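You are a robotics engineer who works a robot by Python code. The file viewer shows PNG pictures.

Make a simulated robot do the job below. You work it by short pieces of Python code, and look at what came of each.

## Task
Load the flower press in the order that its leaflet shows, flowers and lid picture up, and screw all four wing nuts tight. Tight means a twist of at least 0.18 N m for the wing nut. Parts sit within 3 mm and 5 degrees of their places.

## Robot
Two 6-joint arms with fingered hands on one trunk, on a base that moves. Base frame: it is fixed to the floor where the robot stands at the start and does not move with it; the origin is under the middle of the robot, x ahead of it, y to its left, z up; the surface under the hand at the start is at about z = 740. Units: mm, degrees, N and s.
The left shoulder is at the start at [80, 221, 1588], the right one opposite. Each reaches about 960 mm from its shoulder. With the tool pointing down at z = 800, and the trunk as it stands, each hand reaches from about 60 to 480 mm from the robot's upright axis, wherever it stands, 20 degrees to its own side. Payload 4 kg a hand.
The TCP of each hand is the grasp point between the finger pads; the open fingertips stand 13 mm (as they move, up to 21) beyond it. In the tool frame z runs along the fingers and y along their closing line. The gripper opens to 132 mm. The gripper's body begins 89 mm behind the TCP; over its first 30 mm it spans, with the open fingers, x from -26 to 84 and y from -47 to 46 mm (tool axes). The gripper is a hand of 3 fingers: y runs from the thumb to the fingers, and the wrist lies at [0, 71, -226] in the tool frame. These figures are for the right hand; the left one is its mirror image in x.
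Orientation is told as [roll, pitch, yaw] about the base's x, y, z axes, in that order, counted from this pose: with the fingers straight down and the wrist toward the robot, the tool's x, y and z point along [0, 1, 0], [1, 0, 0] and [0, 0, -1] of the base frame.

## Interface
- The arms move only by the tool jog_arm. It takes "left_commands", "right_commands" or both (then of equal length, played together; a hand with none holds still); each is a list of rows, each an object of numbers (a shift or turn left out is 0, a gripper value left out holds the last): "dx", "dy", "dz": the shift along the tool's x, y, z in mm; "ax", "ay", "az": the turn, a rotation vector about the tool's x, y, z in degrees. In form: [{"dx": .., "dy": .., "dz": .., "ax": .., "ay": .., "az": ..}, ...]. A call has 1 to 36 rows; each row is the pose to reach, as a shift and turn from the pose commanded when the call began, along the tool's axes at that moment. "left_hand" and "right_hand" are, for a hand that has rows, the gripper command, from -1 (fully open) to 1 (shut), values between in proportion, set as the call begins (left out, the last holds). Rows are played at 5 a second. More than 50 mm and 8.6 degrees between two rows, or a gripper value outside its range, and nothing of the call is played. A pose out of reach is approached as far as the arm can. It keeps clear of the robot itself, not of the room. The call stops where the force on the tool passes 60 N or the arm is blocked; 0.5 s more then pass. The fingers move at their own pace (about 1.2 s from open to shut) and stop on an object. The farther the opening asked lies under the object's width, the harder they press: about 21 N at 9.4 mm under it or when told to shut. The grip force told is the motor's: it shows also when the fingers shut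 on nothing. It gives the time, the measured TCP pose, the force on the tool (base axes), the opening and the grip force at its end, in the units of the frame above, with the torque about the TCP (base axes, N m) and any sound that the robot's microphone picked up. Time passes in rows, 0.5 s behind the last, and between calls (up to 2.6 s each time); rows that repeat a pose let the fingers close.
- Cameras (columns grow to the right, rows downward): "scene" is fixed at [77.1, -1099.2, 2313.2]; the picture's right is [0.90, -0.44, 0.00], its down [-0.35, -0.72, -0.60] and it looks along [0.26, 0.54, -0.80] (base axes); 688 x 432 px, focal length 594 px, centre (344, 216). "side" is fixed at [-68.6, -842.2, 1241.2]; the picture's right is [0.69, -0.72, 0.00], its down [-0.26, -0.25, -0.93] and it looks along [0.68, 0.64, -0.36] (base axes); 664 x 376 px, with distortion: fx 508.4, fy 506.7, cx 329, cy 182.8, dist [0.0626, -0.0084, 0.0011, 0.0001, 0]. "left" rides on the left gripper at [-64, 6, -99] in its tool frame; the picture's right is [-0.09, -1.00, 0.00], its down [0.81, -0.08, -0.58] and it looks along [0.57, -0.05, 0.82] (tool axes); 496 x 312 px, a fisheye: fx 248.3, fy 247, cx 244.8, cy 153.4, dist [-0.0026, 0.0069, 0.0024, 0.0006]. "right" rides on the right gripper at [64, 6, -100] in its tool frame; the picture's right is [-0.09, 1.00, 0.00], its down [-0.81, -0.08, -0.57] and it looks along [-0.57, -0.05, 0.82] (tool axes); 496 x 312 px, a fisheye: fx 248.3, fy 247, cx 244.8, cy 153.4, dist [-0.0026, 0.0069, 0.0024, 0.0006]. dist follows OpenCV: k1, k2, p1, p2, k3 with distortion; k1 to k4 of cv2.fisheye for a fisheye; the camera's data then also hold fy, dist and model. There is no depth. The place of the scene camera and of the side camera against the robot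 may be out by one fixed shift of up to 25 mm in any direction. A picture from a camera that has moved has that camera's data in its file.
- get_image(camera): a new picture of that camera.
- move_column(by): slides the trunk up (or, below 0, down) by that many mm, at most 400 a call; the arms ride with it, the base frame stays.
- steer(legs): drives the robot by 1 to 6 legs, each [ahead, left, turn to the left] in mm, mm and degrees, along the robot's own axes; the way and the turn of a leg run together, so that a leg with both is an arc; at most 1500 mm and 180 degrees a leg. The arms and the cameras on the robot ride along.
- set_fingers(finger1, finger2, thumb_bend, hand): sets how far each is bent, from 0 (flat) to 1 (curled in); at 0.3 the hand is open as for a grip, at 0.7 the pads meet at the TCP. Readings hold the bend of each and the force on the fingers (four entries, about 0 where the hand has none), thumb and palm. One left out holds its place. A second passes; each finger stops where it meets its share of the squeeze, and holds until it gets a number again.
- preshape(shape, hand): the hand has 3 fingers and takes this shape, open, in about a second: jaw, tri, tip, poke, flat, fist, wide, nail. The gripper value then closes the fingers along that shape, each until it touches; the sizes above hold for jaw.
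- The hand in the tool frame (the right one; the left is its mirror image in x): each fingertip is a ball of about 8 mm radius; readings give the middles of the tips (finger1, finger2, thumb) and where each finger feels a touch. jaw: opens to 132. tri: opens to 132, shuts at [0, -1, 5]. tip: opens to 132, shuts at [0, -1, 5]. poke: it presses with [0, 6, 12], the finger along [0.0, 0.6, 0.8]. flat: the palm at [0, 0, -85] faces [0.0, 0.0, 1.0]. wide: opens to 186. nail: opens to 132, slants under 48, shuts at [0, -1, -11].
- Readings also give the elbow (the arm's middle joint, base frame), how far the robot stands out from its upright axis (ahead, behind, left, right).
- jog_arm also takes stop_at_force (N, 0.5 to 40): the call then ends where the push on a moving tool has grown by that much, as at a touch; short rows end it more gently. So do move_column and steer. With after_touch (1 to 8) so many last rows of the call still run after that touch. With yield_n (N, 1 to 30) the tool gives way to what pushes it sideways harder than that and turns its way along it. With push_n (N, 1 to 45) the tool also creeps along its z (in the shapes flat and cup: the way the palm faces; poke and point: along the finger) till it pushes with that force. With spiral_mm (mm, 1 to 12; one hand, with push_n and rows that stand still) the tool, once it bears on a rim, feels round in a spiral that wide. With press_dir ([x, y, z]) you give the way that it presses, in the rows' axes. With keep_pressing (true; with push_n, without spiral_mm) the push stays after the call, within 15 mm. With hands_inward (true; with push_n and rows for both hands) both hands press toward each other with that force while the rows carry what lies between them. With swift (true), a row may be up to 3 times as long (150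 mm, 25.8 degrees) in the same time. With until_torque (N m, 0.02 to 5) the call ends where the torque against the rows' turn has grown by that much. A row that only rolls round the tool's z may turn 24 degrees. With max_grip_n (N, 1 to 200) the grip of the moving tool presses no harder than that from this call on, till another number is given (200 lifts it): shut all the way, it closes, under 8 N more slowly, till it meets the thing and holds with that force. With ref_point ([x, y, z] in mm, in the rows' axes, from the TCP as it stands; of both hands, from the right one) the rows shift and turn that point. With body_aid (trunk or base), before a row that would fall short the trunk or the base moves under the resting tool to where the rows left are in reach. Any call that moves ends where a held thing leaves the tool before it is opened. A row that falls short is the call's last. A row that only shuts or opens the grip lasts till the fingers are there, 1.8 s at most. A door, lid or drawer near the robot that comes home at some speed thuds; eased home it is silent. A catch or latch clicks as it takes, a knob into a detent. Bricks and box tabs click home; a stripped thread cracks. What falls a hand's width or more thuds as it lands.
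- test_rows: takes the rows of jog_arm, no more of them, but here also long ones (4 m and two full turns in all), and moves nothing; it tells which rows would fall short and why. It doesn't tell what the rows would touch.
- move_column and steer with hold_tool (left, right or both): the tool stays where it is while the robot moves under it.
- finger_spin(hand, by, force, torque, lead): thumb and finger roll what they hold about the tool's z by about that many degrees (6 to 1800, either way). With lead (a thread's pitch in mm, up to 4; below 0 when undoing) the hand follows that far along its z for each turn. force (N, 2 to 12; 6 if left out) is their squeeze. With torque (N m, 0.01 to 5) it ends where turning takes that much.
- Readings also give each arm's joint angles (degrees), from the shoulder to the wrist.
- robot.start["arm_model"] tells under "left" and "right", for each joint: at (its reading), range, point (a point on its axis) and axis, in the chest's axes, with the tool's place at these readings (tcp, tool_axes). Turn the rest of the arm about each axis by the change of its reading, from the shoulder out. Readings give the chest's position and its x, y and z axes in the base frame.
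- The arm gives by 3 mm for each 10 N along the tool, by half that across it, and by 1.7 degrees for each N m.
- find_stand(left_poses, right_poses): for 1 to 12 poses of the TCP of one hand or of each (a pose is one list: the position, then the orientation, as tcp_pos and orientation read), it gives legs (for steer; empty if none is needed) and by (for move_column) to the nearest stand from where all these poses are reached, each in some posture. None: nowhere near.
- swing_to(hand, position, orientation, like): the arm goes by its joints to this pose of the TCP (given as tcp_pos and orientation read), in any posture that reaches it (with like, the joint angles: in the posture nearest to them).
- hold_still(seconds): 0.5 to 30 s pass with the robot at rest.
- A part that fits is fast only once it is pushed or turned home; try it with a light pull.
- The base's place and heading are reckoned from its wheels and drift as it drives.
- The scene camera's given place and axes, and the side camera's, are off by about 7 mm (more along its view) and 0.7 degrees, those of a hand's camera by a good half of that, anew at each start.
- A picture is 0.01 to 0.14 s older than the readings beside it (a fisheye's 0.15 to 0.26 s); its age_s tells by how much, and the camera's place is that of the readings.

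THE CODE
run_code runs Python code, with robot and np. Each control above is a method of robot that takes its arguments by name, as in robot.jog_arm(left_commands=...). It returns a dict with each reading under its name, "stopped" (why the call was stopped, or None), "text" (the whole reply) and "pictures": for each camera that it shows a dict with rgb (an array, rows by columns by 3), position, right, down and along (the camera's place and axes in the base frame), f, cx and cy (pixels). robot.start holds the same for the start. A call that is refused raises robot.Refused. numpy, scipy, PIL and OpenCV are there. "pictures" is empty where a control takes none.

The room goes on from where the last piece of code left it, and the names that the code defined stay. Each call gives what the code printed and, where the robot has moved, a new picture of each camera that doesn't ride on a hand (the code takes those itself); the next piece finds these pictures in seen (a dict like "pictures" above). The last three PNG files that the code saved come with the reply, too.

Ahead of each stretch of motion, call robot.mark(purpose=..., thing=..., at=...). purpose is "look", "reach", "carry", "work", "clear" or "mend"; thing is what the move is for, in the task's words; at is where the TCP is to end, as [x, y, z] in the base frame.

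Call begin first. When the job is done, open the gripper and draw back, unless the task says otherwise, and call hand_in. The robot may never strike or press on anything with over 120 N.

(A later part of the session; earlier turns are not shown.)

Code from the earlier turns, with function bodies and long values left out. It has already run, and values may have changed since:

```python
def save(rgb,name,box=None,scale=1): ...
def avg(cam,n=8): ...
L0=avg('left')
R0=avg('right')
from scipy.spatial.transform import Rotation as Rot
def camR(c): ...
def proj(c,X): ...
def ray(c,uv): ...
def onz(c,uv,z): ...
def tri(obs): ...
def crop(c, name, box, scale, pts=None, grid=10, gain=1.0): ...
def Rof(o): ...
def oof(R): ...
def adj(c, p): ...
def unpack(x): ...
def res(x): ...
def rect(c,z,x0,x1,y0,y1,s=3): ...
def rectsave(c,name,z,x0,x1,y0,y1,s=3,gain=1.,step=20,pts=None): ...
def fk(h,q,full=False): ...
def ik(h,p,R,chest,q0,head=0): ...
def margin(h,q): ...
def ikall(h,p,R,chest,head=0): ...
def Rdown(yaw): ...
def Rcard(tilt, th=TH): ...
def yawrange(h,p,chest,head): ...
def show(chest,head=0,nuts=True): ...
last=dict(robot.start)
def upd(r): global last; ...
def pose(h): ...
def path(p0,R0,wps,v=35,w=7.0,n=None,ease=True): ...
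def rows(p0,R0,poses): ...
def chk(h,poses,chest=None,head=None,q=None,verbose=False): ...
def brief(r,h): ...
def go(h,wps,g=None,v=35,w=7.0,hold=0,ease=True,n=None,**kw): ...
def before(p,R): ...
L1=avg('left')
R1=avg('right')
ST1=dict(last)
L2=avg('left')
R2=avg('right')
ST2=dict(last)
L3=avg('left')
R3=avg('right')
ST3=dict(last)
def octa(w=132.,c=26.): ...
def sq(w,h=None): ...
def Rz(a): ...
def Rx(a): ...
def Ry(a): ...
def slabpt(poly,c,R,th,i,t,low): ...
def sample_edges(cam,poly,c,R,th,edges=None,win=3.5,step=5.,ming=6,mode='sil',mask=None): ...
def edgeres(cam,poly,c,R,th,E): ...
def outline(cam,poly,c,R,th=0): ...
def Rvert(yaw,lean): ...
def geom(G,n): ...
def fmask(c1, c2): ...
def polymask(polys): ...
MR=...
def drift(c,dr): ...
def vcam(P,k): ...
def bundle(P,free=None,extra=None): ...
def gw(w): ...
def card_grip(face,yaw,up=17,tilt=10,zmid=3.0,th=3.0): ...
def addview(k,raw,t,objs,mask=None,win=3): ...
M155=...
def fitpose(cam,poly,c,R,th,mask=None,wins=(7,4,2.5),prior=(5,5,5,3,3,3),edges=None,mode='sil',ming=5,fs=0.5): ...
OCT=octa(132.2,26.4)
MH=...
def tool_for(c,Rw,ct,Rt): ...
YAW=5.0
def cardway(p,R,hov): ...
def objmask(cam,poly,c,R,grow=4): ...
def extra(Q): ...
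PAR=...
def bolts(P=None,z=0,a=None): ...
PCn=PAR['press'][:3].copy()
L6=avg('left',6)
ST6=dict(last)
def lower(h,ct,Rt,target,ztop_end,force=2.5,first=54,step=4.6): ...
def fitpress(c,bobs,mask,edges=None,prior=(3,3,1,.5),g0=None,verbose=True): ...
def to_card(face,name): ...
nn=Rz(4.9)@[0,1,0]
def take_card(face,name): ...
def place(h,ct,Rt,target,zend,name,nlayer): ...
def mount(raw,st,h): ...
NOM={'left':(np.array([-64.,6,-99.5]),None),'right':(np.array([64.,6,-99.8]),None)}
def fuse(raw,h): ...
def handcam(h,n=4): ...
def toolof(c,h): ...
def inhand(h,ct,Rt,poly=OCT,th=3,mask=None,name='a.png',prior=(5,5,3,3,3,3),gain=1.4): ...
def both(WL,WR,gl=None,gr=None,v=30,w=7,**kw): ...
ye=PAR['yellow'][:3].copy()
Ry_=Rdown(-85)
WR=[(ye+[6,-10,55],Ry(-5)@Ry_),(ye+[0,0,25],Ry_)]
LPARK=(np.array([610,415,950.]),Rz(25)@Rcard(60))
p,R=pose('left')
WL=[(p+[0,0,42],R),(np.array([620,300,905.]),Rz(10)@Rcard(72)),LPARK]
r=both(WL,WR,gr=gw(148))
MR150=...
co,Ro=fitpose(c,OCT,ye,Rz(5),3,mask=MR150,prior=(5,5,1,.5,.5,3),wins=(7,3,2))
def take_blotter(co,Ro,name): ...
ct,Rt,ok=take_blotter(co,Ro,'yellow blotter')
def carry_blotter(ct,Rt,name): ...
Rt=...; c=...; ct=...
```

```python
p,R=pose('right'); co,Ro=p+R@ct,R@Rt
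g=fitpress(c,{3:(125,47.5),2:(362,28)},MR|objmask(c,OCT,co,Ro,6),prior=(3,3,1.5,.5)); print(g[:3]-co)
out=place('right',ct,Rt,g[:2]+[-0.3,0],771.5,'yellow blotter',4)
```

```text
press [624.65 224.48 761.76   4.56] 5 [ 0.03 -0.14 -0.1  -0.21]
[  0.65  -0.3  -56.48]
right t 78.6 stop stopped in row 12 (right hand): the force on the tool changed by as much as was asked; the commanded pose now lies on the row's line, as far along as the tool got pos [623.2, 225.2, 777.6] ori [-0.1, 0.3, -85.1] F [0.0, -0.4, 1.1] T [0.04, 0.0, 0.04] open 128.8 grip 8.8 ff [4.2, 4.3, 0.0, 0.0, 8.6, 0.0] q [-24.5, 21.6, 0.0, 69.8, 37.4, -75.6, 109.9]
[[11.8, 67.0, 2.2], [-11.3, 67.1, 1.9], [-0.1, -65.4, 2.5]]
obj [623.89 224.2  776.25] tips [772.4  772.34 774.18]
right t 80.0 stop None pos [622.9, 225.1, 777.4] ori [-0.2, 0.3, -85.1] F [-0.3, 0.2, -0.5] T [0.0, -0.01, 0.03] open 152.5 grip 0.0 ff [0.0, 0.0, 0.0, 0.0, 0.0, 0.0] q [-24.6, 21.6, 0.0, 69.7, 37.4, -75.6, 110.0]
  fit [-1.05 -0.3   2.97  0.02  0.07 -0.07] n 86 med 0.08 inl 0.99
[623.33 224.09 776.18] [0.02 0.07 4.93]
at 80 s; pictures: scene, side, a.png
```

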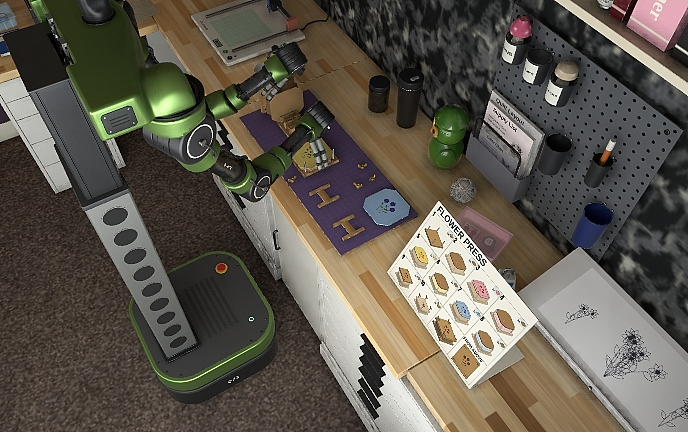

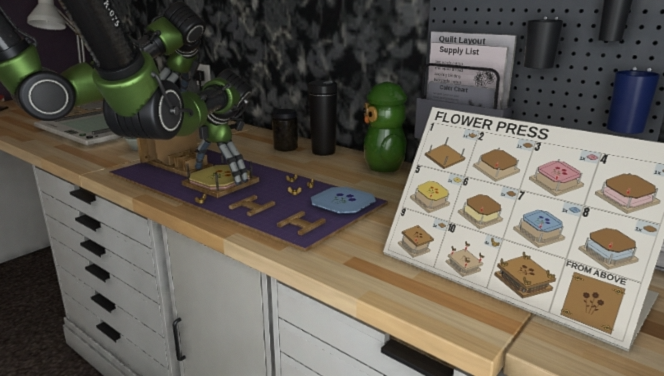

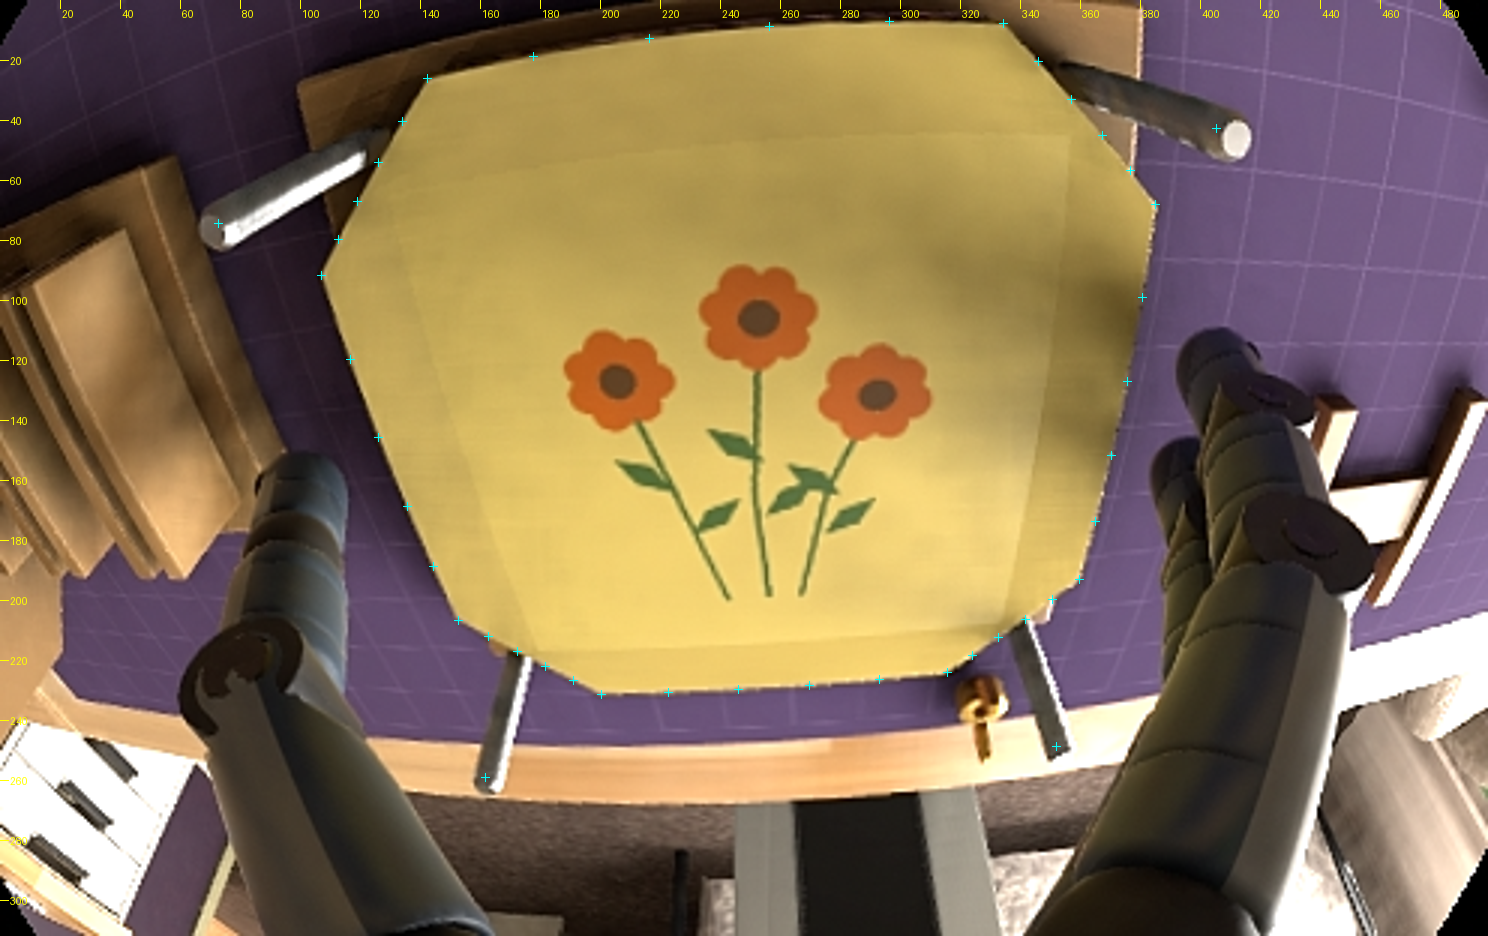

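```python
c,co,Ro=out; R9=c
g=fitpress(c,{3:(71.5,76.5),2:(412,46),0:(162.7,262),1:(353,251)},MR150|objmask(c,OCT,co,Ro,6),prior=(3,3,3,.5)); print('offset',co-g[:3])
def swap_to_card(face,WR,name,delay=6):
    gp,gR,nn=card_grip(face,4.9,zmid=1.0); pre=gp-nn*26+[0,0,3]
    pl,Rl=pose('left')
    WL=[(np.array([625,pre[1]-22,915.]),Rz(10)@Rcard(42)),(pre,gR)]
    PL=[(pl,Rl)]*delay+path(pl,Rl,WL,v=26,w=7); PR=path(*pose('right'),WR,v=32)
    n=max(len(PL),len(PR)); PL+=[PL[-1]]*(n-len(PL)); PR+=[PR[-1]]*(n-len(PR))
    chk('left',PL); chk('right',PR)
    a=dict(left_commands=rows(pl,Rl,PL),right_commands=rows(*pose('right'),PR)); t=robot.test_rows(**a)['text']
    if 'every row is in reach' not in t: print(t); return None
    robot.mark(purpose='reach',thing=name,at=gp.tolist())
    r=upd(robot.jog_arm(**a,left_hand=gw(156),right_hand=gw(148))); brief(r,'left'); brief(r,'right')
    c=handcam('left',6); Rv=Rvert(4.9,0); m=M155|objmask(c,sq(74,34),np.array(face)+[0,-8,-58],Rv,3)
    co,Ro=fitpose(c,OCT,face,Rv,3,mask=m,prior=(5,.7,5,2,2,2),wins=(6,3,2.5),ming=3.5); print(co,Rot.from_matrix(Rv.T@Ro).as_euler('xyz',degrees=True))
    crop(c,'a.png',(0,0,496,312),3,gain=1.6,grid=20,pts=outline(c,OCT,co,Ro))
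    p,R=toolof(c,'left'); last['left_tcp_pos']=p.tolist(); last['left_orientation']=oof(R).tolist()
    return co
bl=PAR['blue'][:3].copy(); p,R=pose('right')
WR=[(p+[0,0,42],R),(np.array([645,160,835.]),Ry_),(np.array([725,-45,828.]),Ry_),(bl+[0,0,27],Ry_)]
co3=swap_to_card(PAR['card1'][:3]+nn*78.6,WR,'third card')
```

```text
press [624.04 224.77 762.61   4.71] 7 [ 0.03 -0.96 -0.22 -0.42 -0.7   0.23  0.92  1.05]
offset [-0.71 -0.68 13.57]
left 17 rows; margin 1.6 err 0.0 max step 6.7 end [ -25.   18.   55.  -87.  -73. -157.]
right 17 rows; margin 16.5 err 0.0 max step 6.6 end [ 11.  34.  50.  39. -93.  78.]
left t 84.3 stop None pos [629.8, 404.3, 847.2] ori [-79.9, -0.1, -175.1] F [-0.1, 0.1, -0.4] T [0.03, -0.02, -0.04] open 154.2 grip 0.1 ff [0.2, 0.0, 0.0, 0.0, 0.0, 0.0] q [-25.3, 17.3, 0.0, 56.1, -86.7, -73.4, -158.3]
right t 84.3 stop None pos [749.2, -94.2, 786.2] ori [-0.2, 0.3, -85.1] F [-0.4, 1.0, 0.5] T [-0.03, 0.04, -0.01] open 150.7 grip 0.0 ff [0.0, 0.0, 0.0, 0.0, 0.1, 0.1] q [11.3, 33.9, 0.0, 51.6, 39.3, -93.9, 78.3]
  fit [-0.78  1.32  3.77  0.23 -0.1   0.01] n 87 med 0.27 inl 0.75
[626.45 428.44 827.08] [ 0.23 -0.1   0.01]
at 84 s; pictures: scene, side, a.png
```

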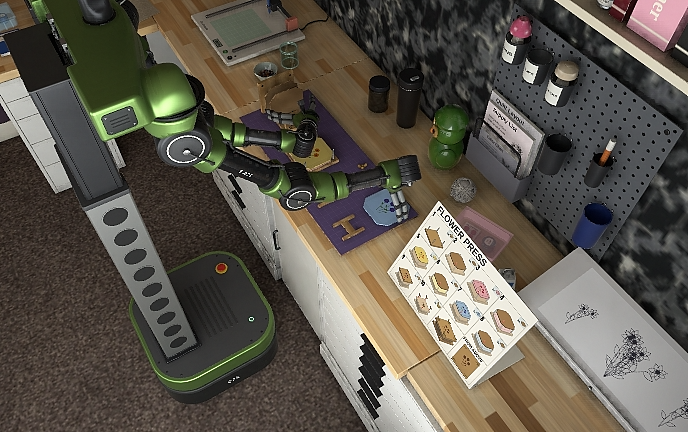

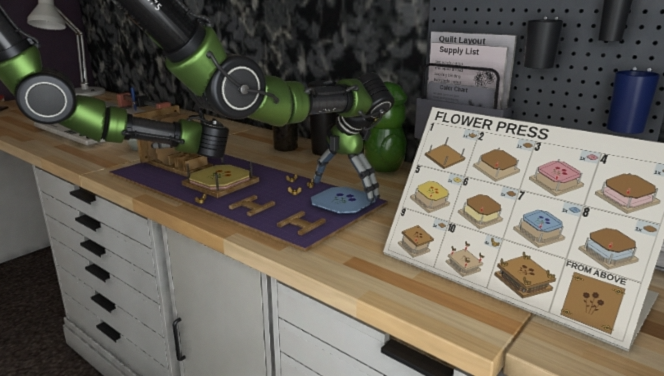

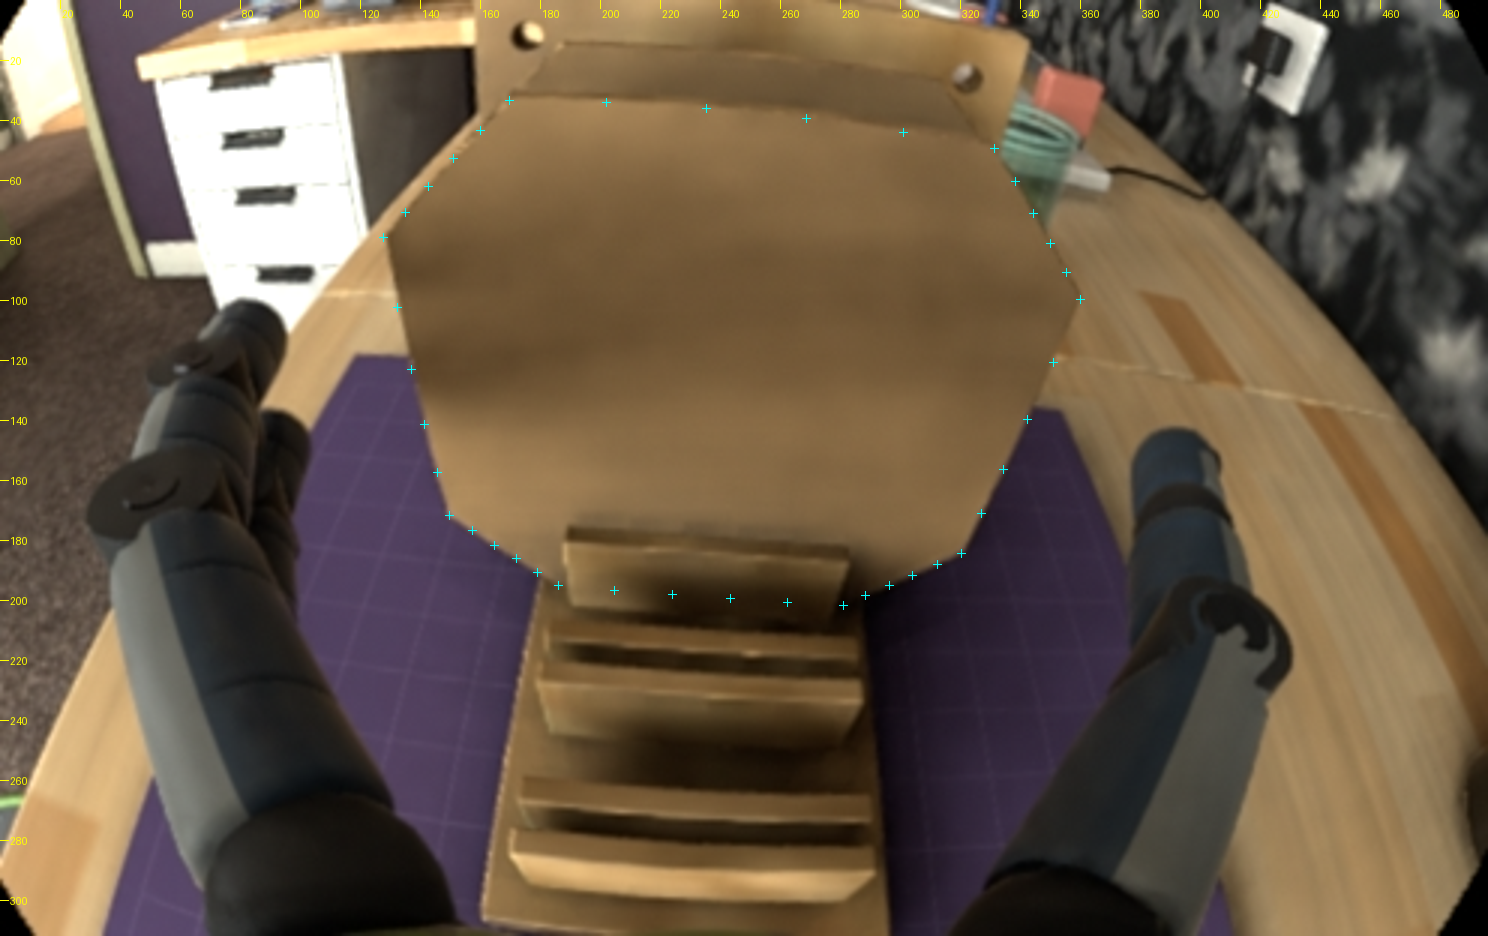

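```python
out=take_card(np.array([626.6,429.2,826.3]),'third card')
if out: ct,Rt,c=out; crop(c,'b.png',(110,0,390,110),5,gain=2,grid=10,pts=proj(c,bolts(z=45.5)))
```

```text
left t 85.5 stop None pos [627.6, 430.2, 842.7] ori [-80.3, 0.1, -175.1] F [0.0, -0.1, 0.3] T [0.02, 0.01, 0.03] open 154.2 grip 0.1 ff [0.0, 0.0, 0.1, 0.1, 0.1, 0.1] q [-22.6, 15.6, 0.0, 57.4, -88.0, -70.9, -158.1]
left t 87.4 stop None pos [626.1, 430.7, 842.9] ori [-80.3, 0.1, -175.1] F [-0.5, 0.0, -0.6] T [-0.01, -0.01, 0.01] open 128.5 grip 9.1 ff [4.4, 5.5, 0.1, 0.1, 9.9, 0.1] q [-22.5, 15.5, 0.0, 57.8, -88.0, -70.9, -158.2]
[[-11.4, 68.0, -3.7], [11.0, 68.0, 0.4], [-0.6, -63.6, 0.1]] [[-11.6, 75.4, 4.9], [11.6, 73.9, 3.6], [0.8, -71.5, 4.1]]
CHECK
at 87 s; pictures: scene, side
```

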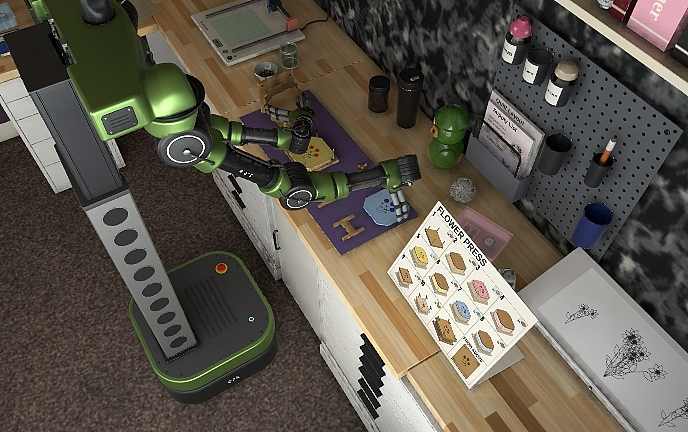

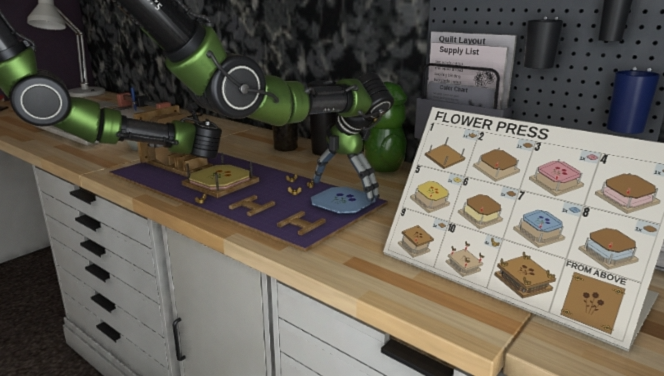

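```python
def carry_card(name):
    t=np.array(last['left_touch']); p,R=pose('left')
    ct=np.array([16,((t[0,1]+t[1,1])/2+t[2,1])/2+0.8,t[:,2].mean()+15.5*0.165+0.6]); Rt=R.T@Rvert(4.9,1.5)
    hov=tool_for(PCn+[-0.5,0.0,62],Rz(YAW),ct,Rt); W=cardway(p,R,hov)
    W[2]=(W[2][0]+[6,0,-4],Rz(3)@W[2][1])
    ps=path(p,R,W,v=24,w=6.5); chk('left',ps)
    print('lowest edge',[int((pp+RR@ct+np.c_[OCT,np.zeros(8)]@(RR@Rt).T)[:,2].min()) for pp,RR in ps])
    t=robot.test_rows(left_commands=rows(p,R,ps))['text']
    if 'every row is in reach' not in t: print(t); return None
    robot.mark(purpose='carry',thing=name,at=(hov[0]-[0,0,42]).tolist())
    r=go('left',W,v=24,w=6.5); print(r.get('left_touch'))
    return inhand('left',ct,Rt,gain=1.7)
out=carry_card('third card')
if out: ct,Rt,c=out; crop(c,'b.png',(110,0,390,110),5,gain=2,grid=10,pts=proj(c,bolts(z=45.5)))
```

```text
left 18 rows; margin 2.8 err 0.0 max step 6.3 end [ -14.    6.   98.   -4.  -63. -162.]
lowest edge [771, 796, 800, 802, 805, 809, 813, 818, 821, 824, 826, 827, 828, 827, 826, 824, 823, 822]
left t 91.5 stop None pos [625.3, 241.7, 823.6] ori [8.1, -0.1, -174.7] F [0.6, 0.7, -0.3] T [0.02, -0.01, 0.0] open 128.1 grip 9.1 ff [3.8, 6.0, 0.0, 0.0, 9.7, 0.0] q [-15.0, 5.6, 0.0, 98.9, -4.2, -64.0, -161.1]
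[[-11.8, 67.5, -1.2], [11.0, 67.9, 1.8], [-0.2, -63.9, 0.4]]
  fit [-0.29  0.24 -0.78 -0.26  0.16  0.3 ] n 88 med 0.1 inl 0.99
  obj [622.76 225.91 822.43] [-0.23  0.18  5.46] in tool [15.65  3.29  2.83] tool by cam-reading [-0.73  0.34 -0.59]
at 92 s; pictures: scene, side, a.png, b.png
```

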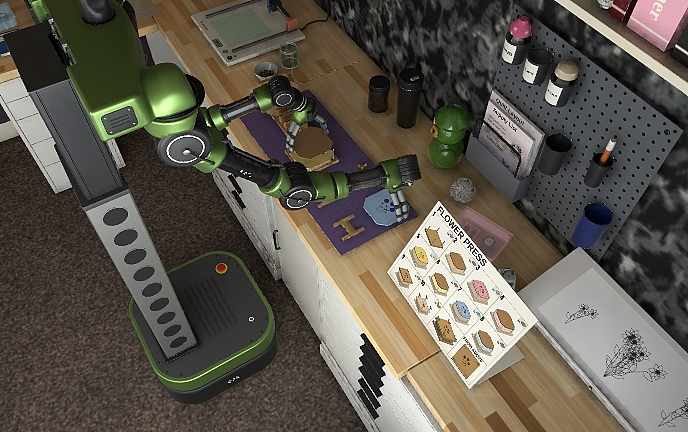

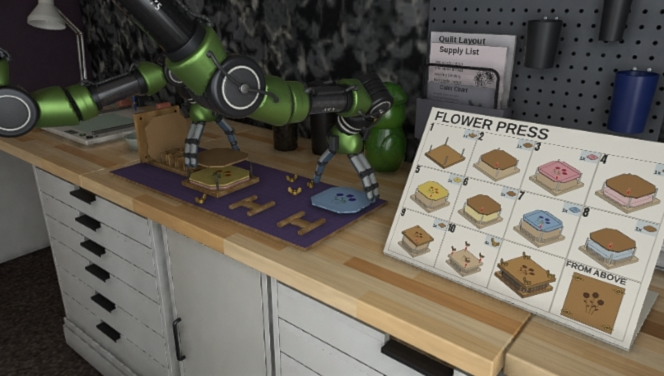

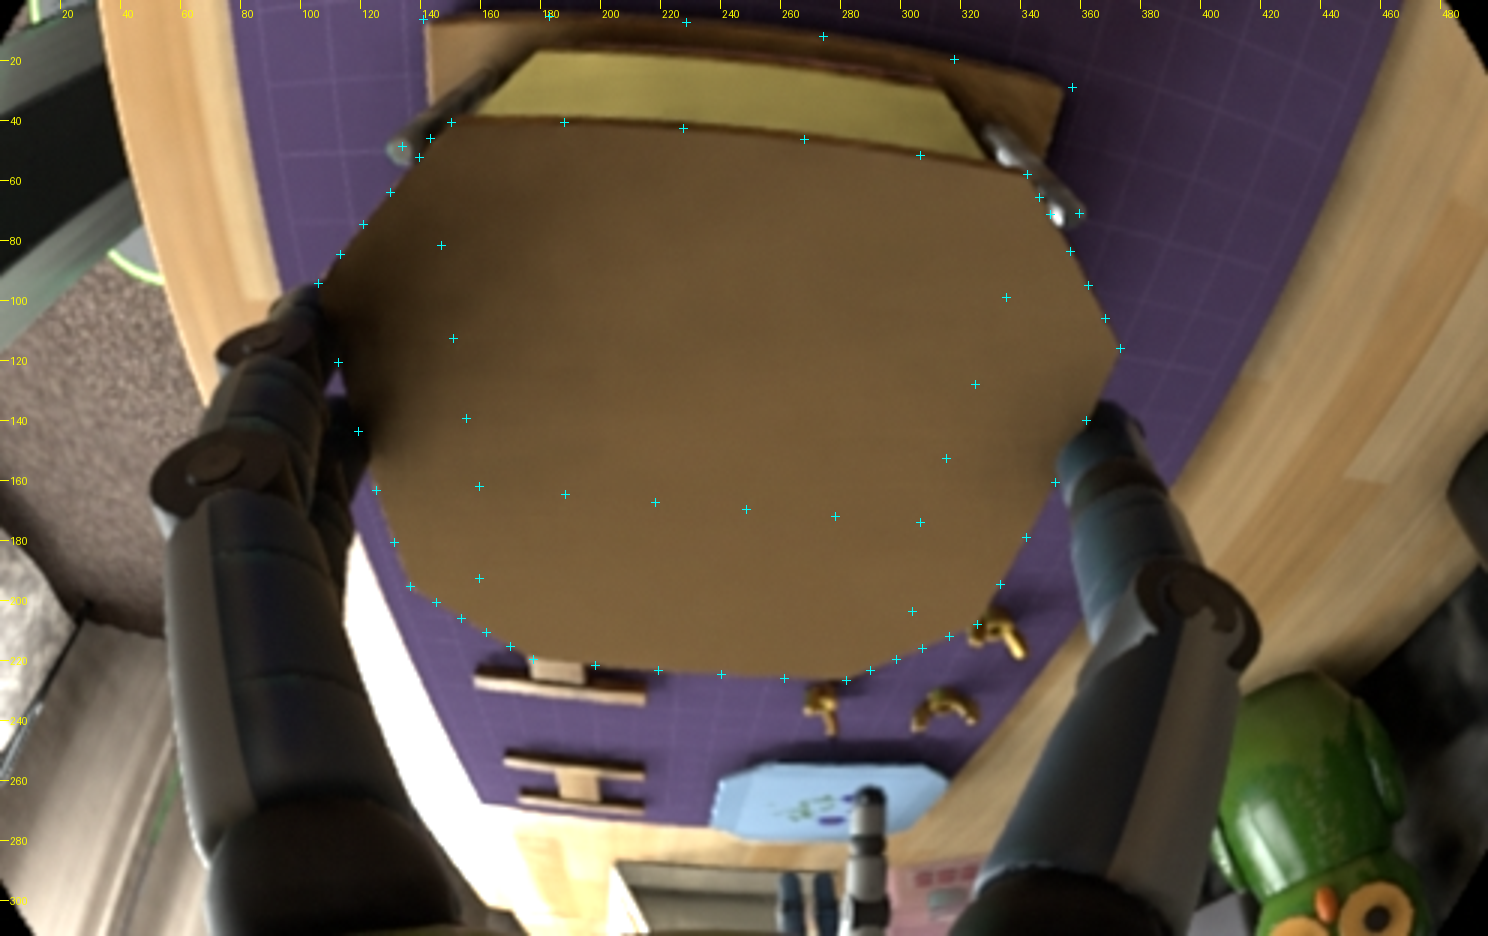

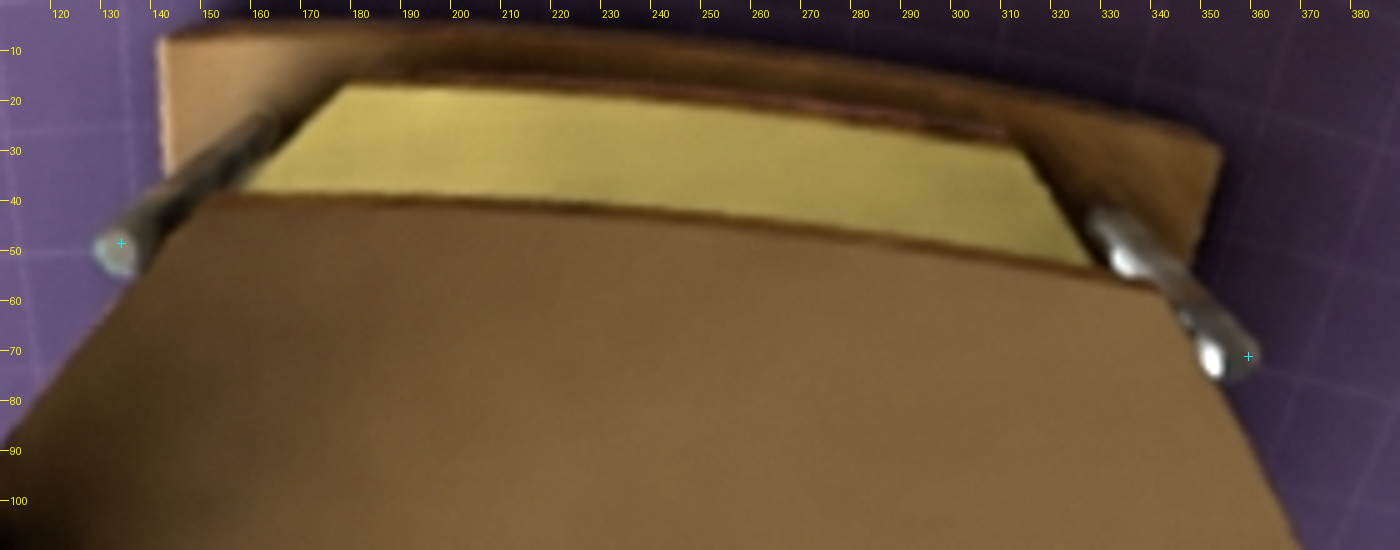

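```python
p,R=pose('left'); co,Ro=p+R@ct,R@Rt
g=fitpress(c,{0:(133,50.3),3:(357,71.7)},MH|objmask(c,OCT,co,Ro,6),prior=(3,3,1.5,.5)); print(g[:3]-co)
out=place('left',ct,Rt,g[:2]+[-0.5,0.3],775,'third card',5)
```

```text
press [622.72 226.23 759.25   4.83] 17 [-0.06 -3.75  0.41 -2.57]
[ -0.04   0.32 -63.18]
left t 94.7 stop stopped in row 11 (left hand): the force on the tool changed by as much as was asked; the commanded pose now lies on the row's line, as far along as the tool got pos [625.5, 242.8, 777.9] ori [8.0, 0.1, -175.2] F [0.0, -0.1, 1.8] T [-0.03, 0.06, 0.02] open 127.2 grip 9.1 ff [3.6, 6.2, 0.0, 0.0, 9.4, 0.1] q [-14.9, 4.9, 0.0, 92.3, -4.3, -56.2, -161.2]
[[-11.9, 68.7, -2.4], [11.1, 68.4, 1.4], [0.0, -63.5, -0.4]]
obj [623.56 226.69 777.27] tips [772.99 774.98 774.29]
left t 96.1 stop None pos [625.4, 242.8, 777.7] ori [7.9, 0.3, -175.2] F [-0.4, -0.2, 0.5] T [-0.02, 0.04, 0.0] open 152.9 grip 0.1 ff [0.1, 0.0, 0.0, 0.1, 0.0, 0.0] q [-14.9, 4.8, 0.0, 92.3, -4.4, -56.1, -161.1]
  fit [ 0.64 -0.27  2.08 -0.16  0.03 -0.16] n 105 med 0.1 inl 0.97
[622.88 226.31 778.5 ] [-0.16  0.03  4.84]
at 96 s; pictures: scene, side, a.png
```

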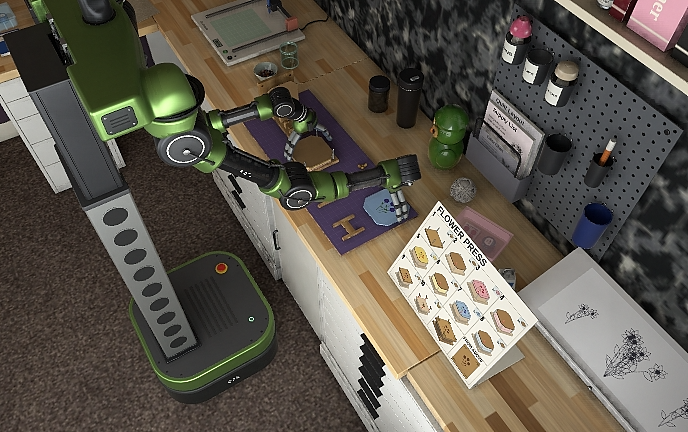

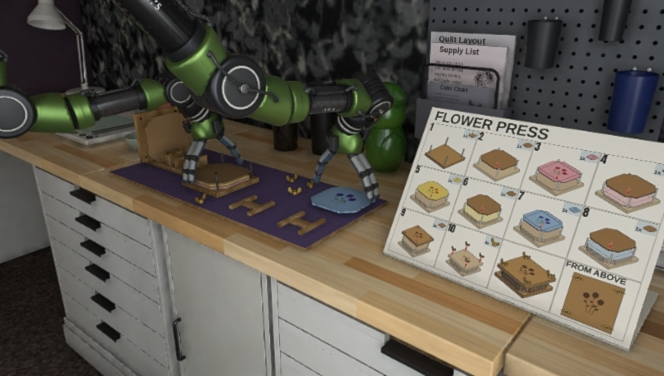

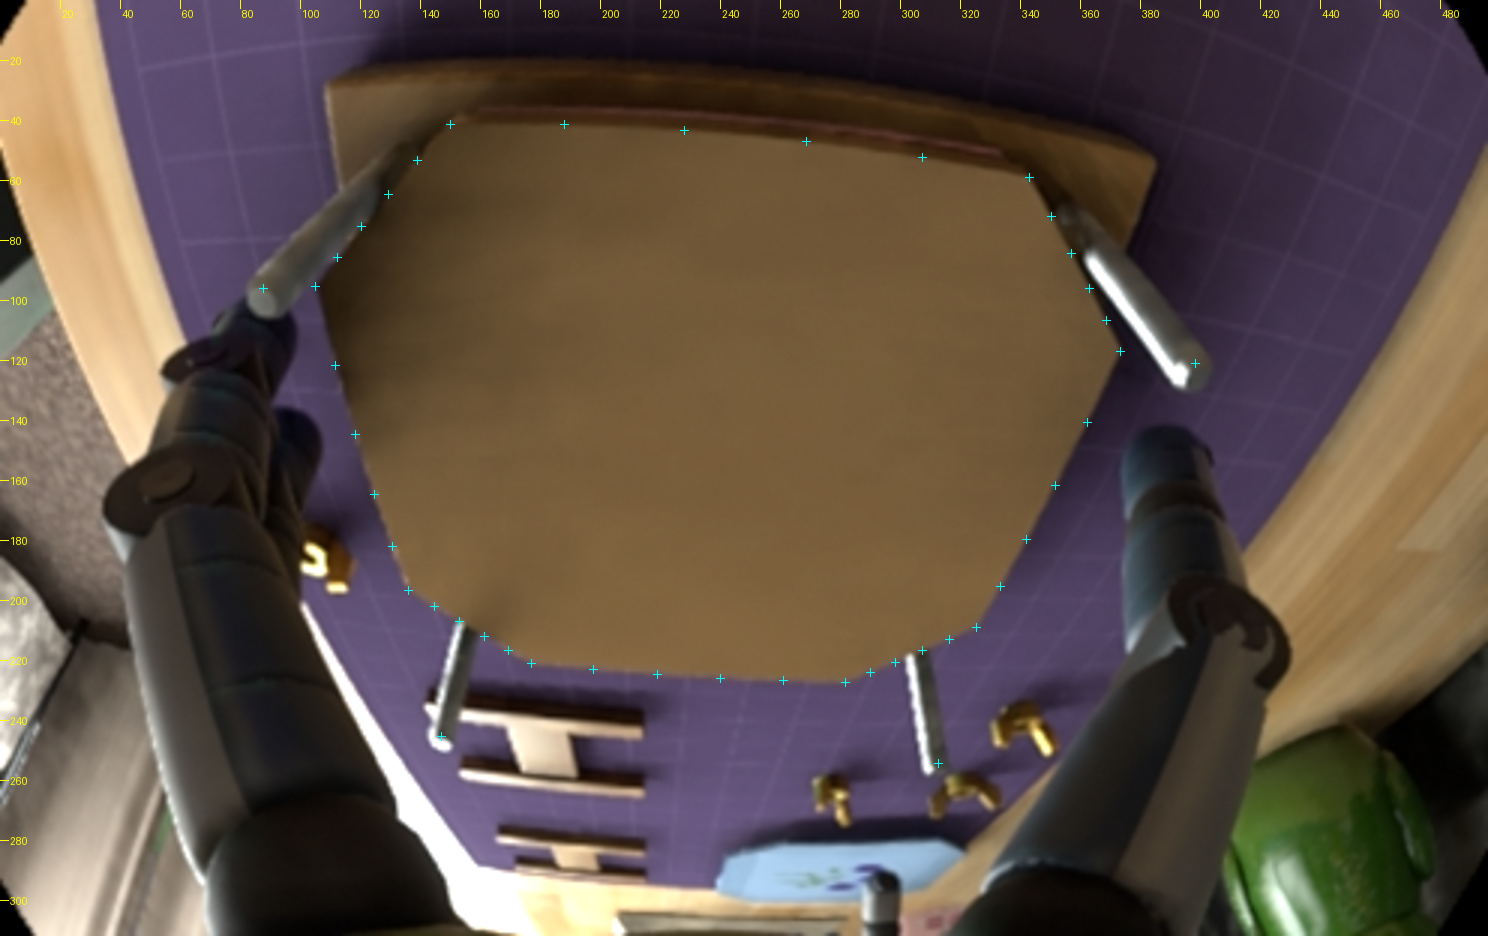

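```python
c,co,Ro=out
g=fitpress(c,{0:(87.5,99.5),3:(397,123.5),1:(147,247.5),2:(312,256)},None,prior=(3,3,3,.5)); print('offset',co-g[:3])
c=handcam('right'); co,Ro=fitpose(c,OCT,bl,Rz(5),3,mask=MR150,prior=(5,5,1,.5,.5,3),wins=(7,3,2)); print(co,Rot.from_matrix(Ro).as_euler('xyz',degrees=True))
p,R=toolof(c,'right'); last['right_tcp_pos']=p.tolist(); last['right_orientation']=oof(R).tolist()
p,R=pose('left'); WL=[(p+[0,0,42],R),(np.array([620,300,905.]),Rz(10)@Rcard(72)),LPARK]
gp=np.r_[co[:2],761.0]+Rz(5)@[0,1.0,0]
robot.mark(purpose='reach',thing='blue blotter',at=gp.tolist())
r=both(WL,[(gp,Ry_)])
r=upd(robot.jog_arm(right_commands=[{}]*2,right_hand=1,max_grip_n=9)); brief(r,'right'); t=r.get('right_touch'); print(t,r['right_fingertips'])
p,R=pose('right'); ct,Rt=R.T@(co-p),R.T@Ro
ct,Rt,c=inhand('right',ct,Rt,gain=1.1)
ok=t is not None and all(x is not None and x[2]<3.8 for x in t) and r['right_opening']>127
if ok: ct,Rt,c=carry_blotter(ct,Rt,'blue blotter')
```

```text
press [623.8  224.56 760.68   5.01] 0 [-0.25 -0.03  0.07  0.38  0.12 -0.91  0.16 -0.37]
offset [-0.92  1.76 17.82]
  fit [-0.1   0.12  0.04  0.05 -0.02 -0.16] n 107 med 0.1 inl 1.0
[746.46 -93.38 760.8 ] [ 0.05 -0.02  4.84]
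left 12 rows; margin 5.5 err 0.0 max step 7.3 end [ -12.   17.  100.  -44.  -93. -167.]
right 12 rows; margin 22.4 err 0.0 max step 2.7 end [ 11.  36.  43.  39. -89.  75.]
left t 99.3 stop None pos [610.3, 415.2, 950.4] ori [-29.9, -0.6, -150.2] F [-0.1, -0.6, 0.2] T [-0.01, -0.02, 0.03] open 153.0 grip 0.1 ff [0.0, 0.0, 0.0, 0.0, 0.0, 0.0] q [-11.9, 17.1, 0.0, 100.9, -43.6, -93.7, -166.8]
right t 99.3 stop None pos [746.8, -92.3, 761.2] ori [0.2, 0.0, -85.1] F [0.3, 0.3, 0.2] T [0.01, 0.01, 0.01] open 150.7 grip 0.1 ff [0.1, 0.0, 0.1, 0.0, 0.0, 0.0] q [11.1, 34.4, 0.0, 46.4, 39.1, -89.8, 75.3]
right t 100.8 stop None pos [746.7, -91.5, 760.8] ori [0.2, 0.0, -85.1] F [-0.4, 0.6, 1.9] T [0.01, 0.01, -0.04] open 128.8 grip 9.4 ff [4.5, 4.1, 0.1, 0.0, 8.7, 0.0] q [11.1, 34.5, 0.0, 46.4, 39.1, -89.9, 75.3]
[[11.2, 66.4, 2.8], [-12.5, 66.9, 1.9], [0.6, -65.6, 2.2]] [[11.7, 73.0, 4.3], [-11.9, 73.4, 4.9], [-0.3, -73.4, 3.7]]
  fit [-0.05  1.73 -0.78 -0.36  0.02  0.54] n 90 med 0.08 inl 1.0
  obj [746.09 -92.37 760.74] [-0.3   0.03  5.41] in tool [-0.46  0.12  0.78] tool by cam-reading [-0.17 -0.71  0.72]
right 16 rows; margin 18.8 err 0.0 max step 7.7 end [-25.  22.  76.  36. -81. 114.]
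right t 105.2 stop None pos [623.1, 226.4, 821.7] ori [-0.1, 0.5, -85.6] F [0.0, 0.0, 0.3] T [-0.02, 0.03, -0.01] open 128.8 grip 8.9 ff [4.5, 4.1, 0.0, 0.0, 8.4, 0.0] q [-24.5, 21.2, 0.0, 77.6, 36.6, -81.1, 114.8]
[[10.9, 66.0, 2.4], [-11.7, 65.4, 1.9], [0.1, -65.3, 2.9]]
  fit [ 0.02 -0.01 -0.62 -0.26 -1.77 -0.19] n 91 med 0.14 inl 0.99
  obj [622.56 225.57 819.96] [-0.05 -1.5   4.64] in tool [-0.43  0.14  1.4 ] tool by cam-reading [-0.11 -0.67 -0.34]
at 105 s; pictures: scene, side, a.png, b.png
```

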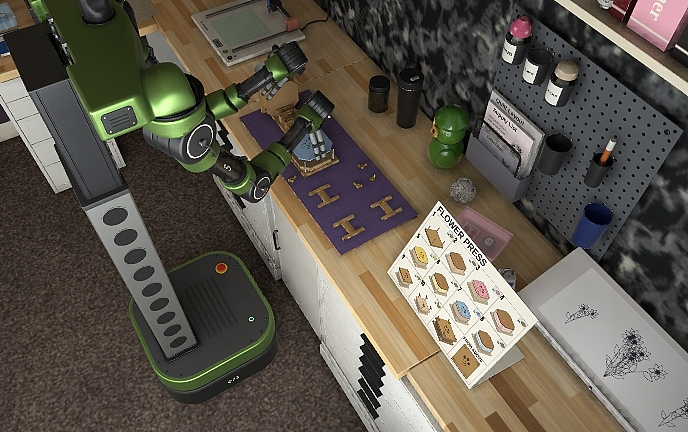

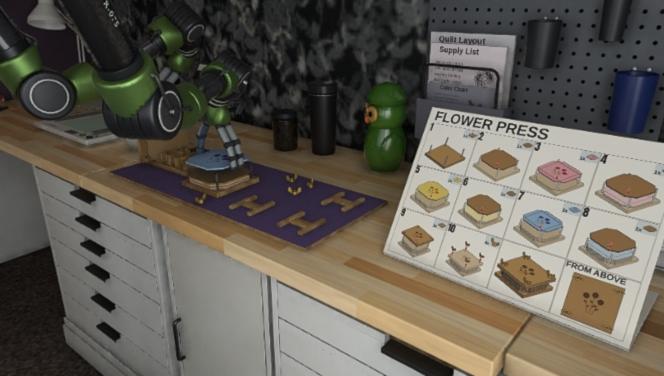

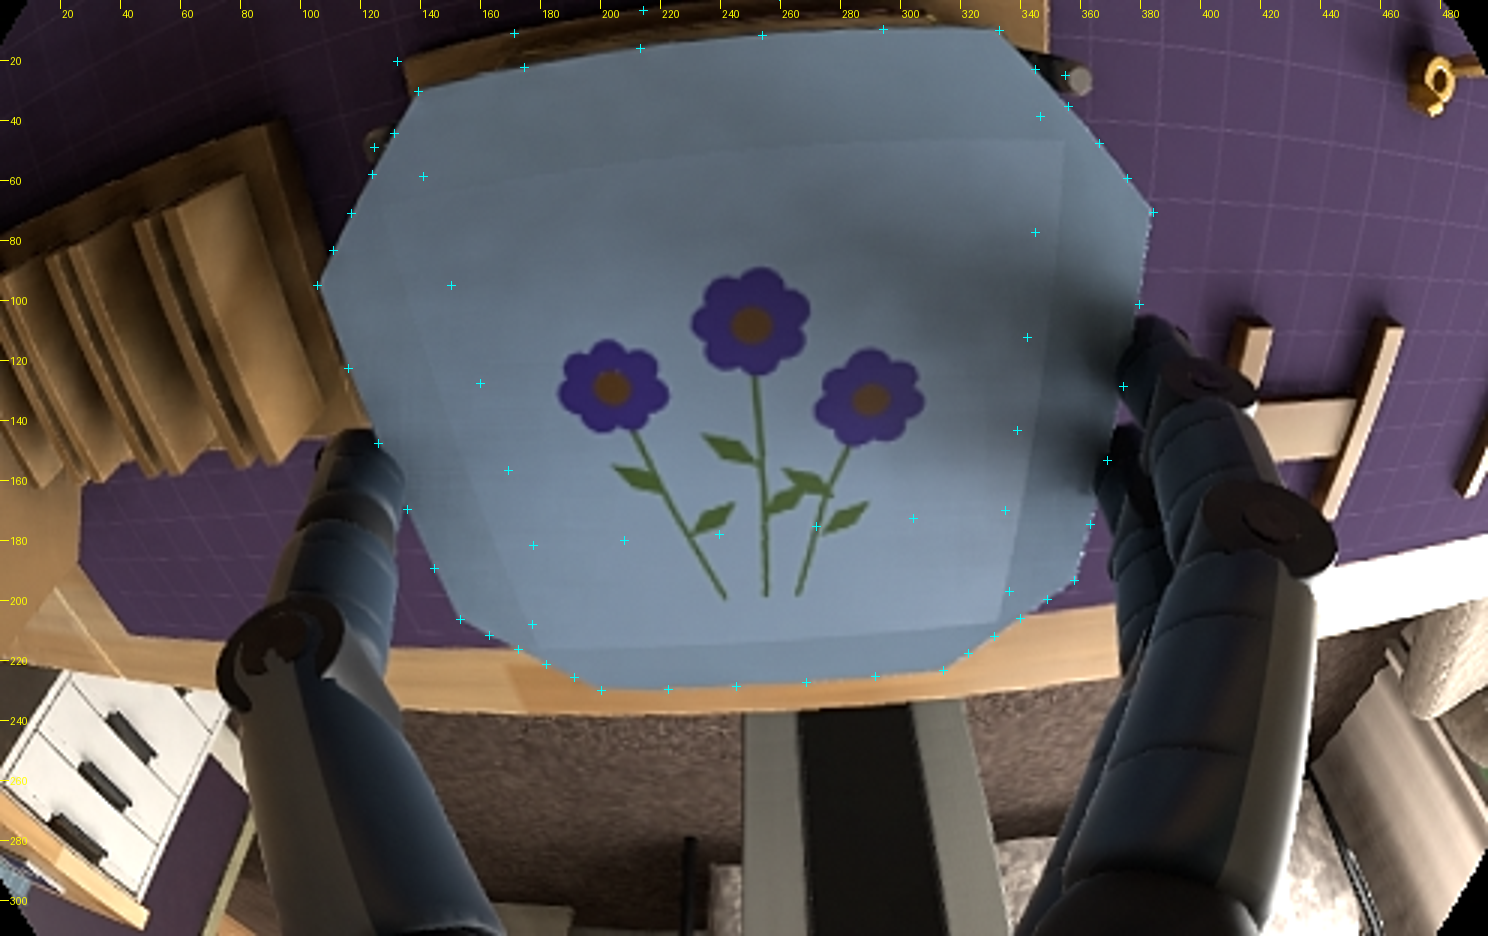

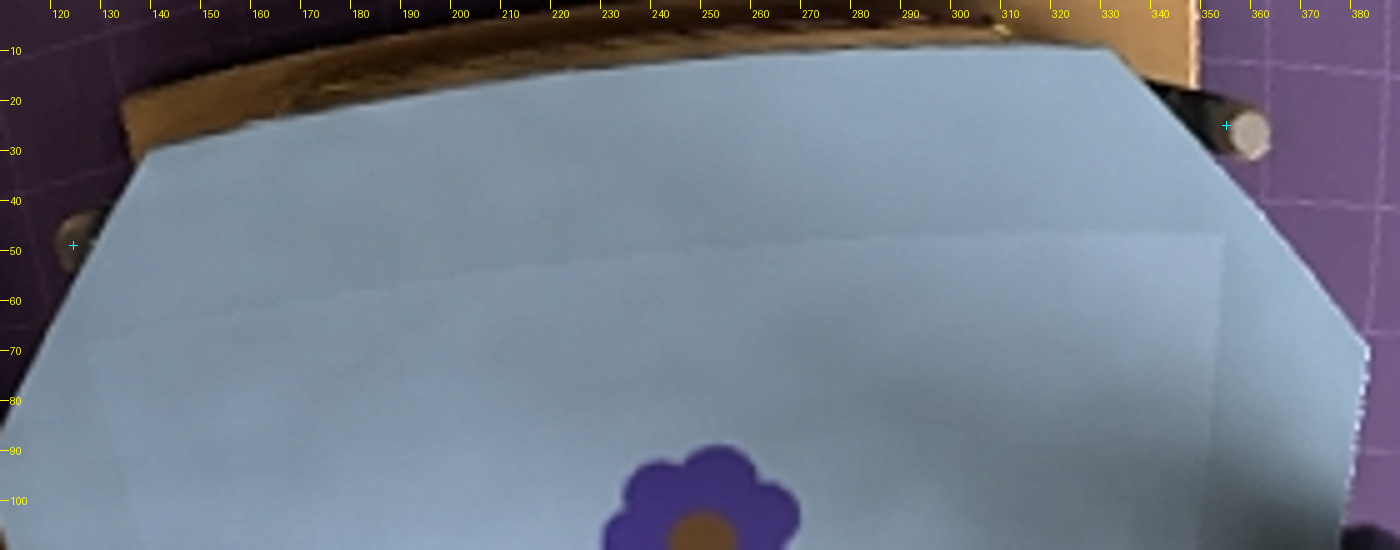

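```python
p,R=pose('right'); co,Ro=p+R@ct,R@Rt
g=fitpress(c,{3:(125,48.7),2:(360,26.7)},None,prior=(3,3,1.5,.5)); print(g[:3]-co)
out=place('right',ct,Rt,g[:2]+[0.0,0],779,'blue blotter',6)
```

```text
press [624.13 224.56 762.68   4.65] 0 [ 0.12  0.14 -0.12 -0.16]
[  1.56  -1.01 -57.28]
right t 108.0 stop stopped in row 10 (right hand): the force on the tool changed by as much as was asked; the commanded pose now lies on the row's line, as far along as the tool got pos [625.9, 224.1, 783.7] ori [-1.5, 0.2, -85.1] F [0.4, 0.4, 0.3] T [0.08, 0.01, 0.01] open 128.3 grip 8.9 ff [4.6, 3.7, 0.0, 0.0, 8.4, 0.0] q [-24.0, 22.6, 0.0, 69.5, 37.7, -77.4, 110.8]
[[11.2, 64.9, 3.0], [-12.0, 65.0, 2.4], [0.1, -67.2, 3.2]]
obj [625.44 223.93 782.31] tips [777.72 778.07 780.07]
right t 109.5 stop None pos [625.7, 224.0, 783.5] ori [-1.5, 0.0, -85.1] F [0.4, 0.0, 0.4] T [0.0, -0.01, 0.0] open 152.0 grip 0.1 ff [0.1, 0.0, 0.1, 0.0, 0.1, 0.1] q [-24.1, 22.6, 0.0, 69.4, 37.6, -77.4, 110.9]
  fit [ 0.98 -0.05  2.87 -0.03  0.03  0.19] n 90 med 0.12 inl 0.99
[625.11 224.59 782.49] [-0.03  0.03  5.19]
at 110 s; pictures: scene, side, a.png
```

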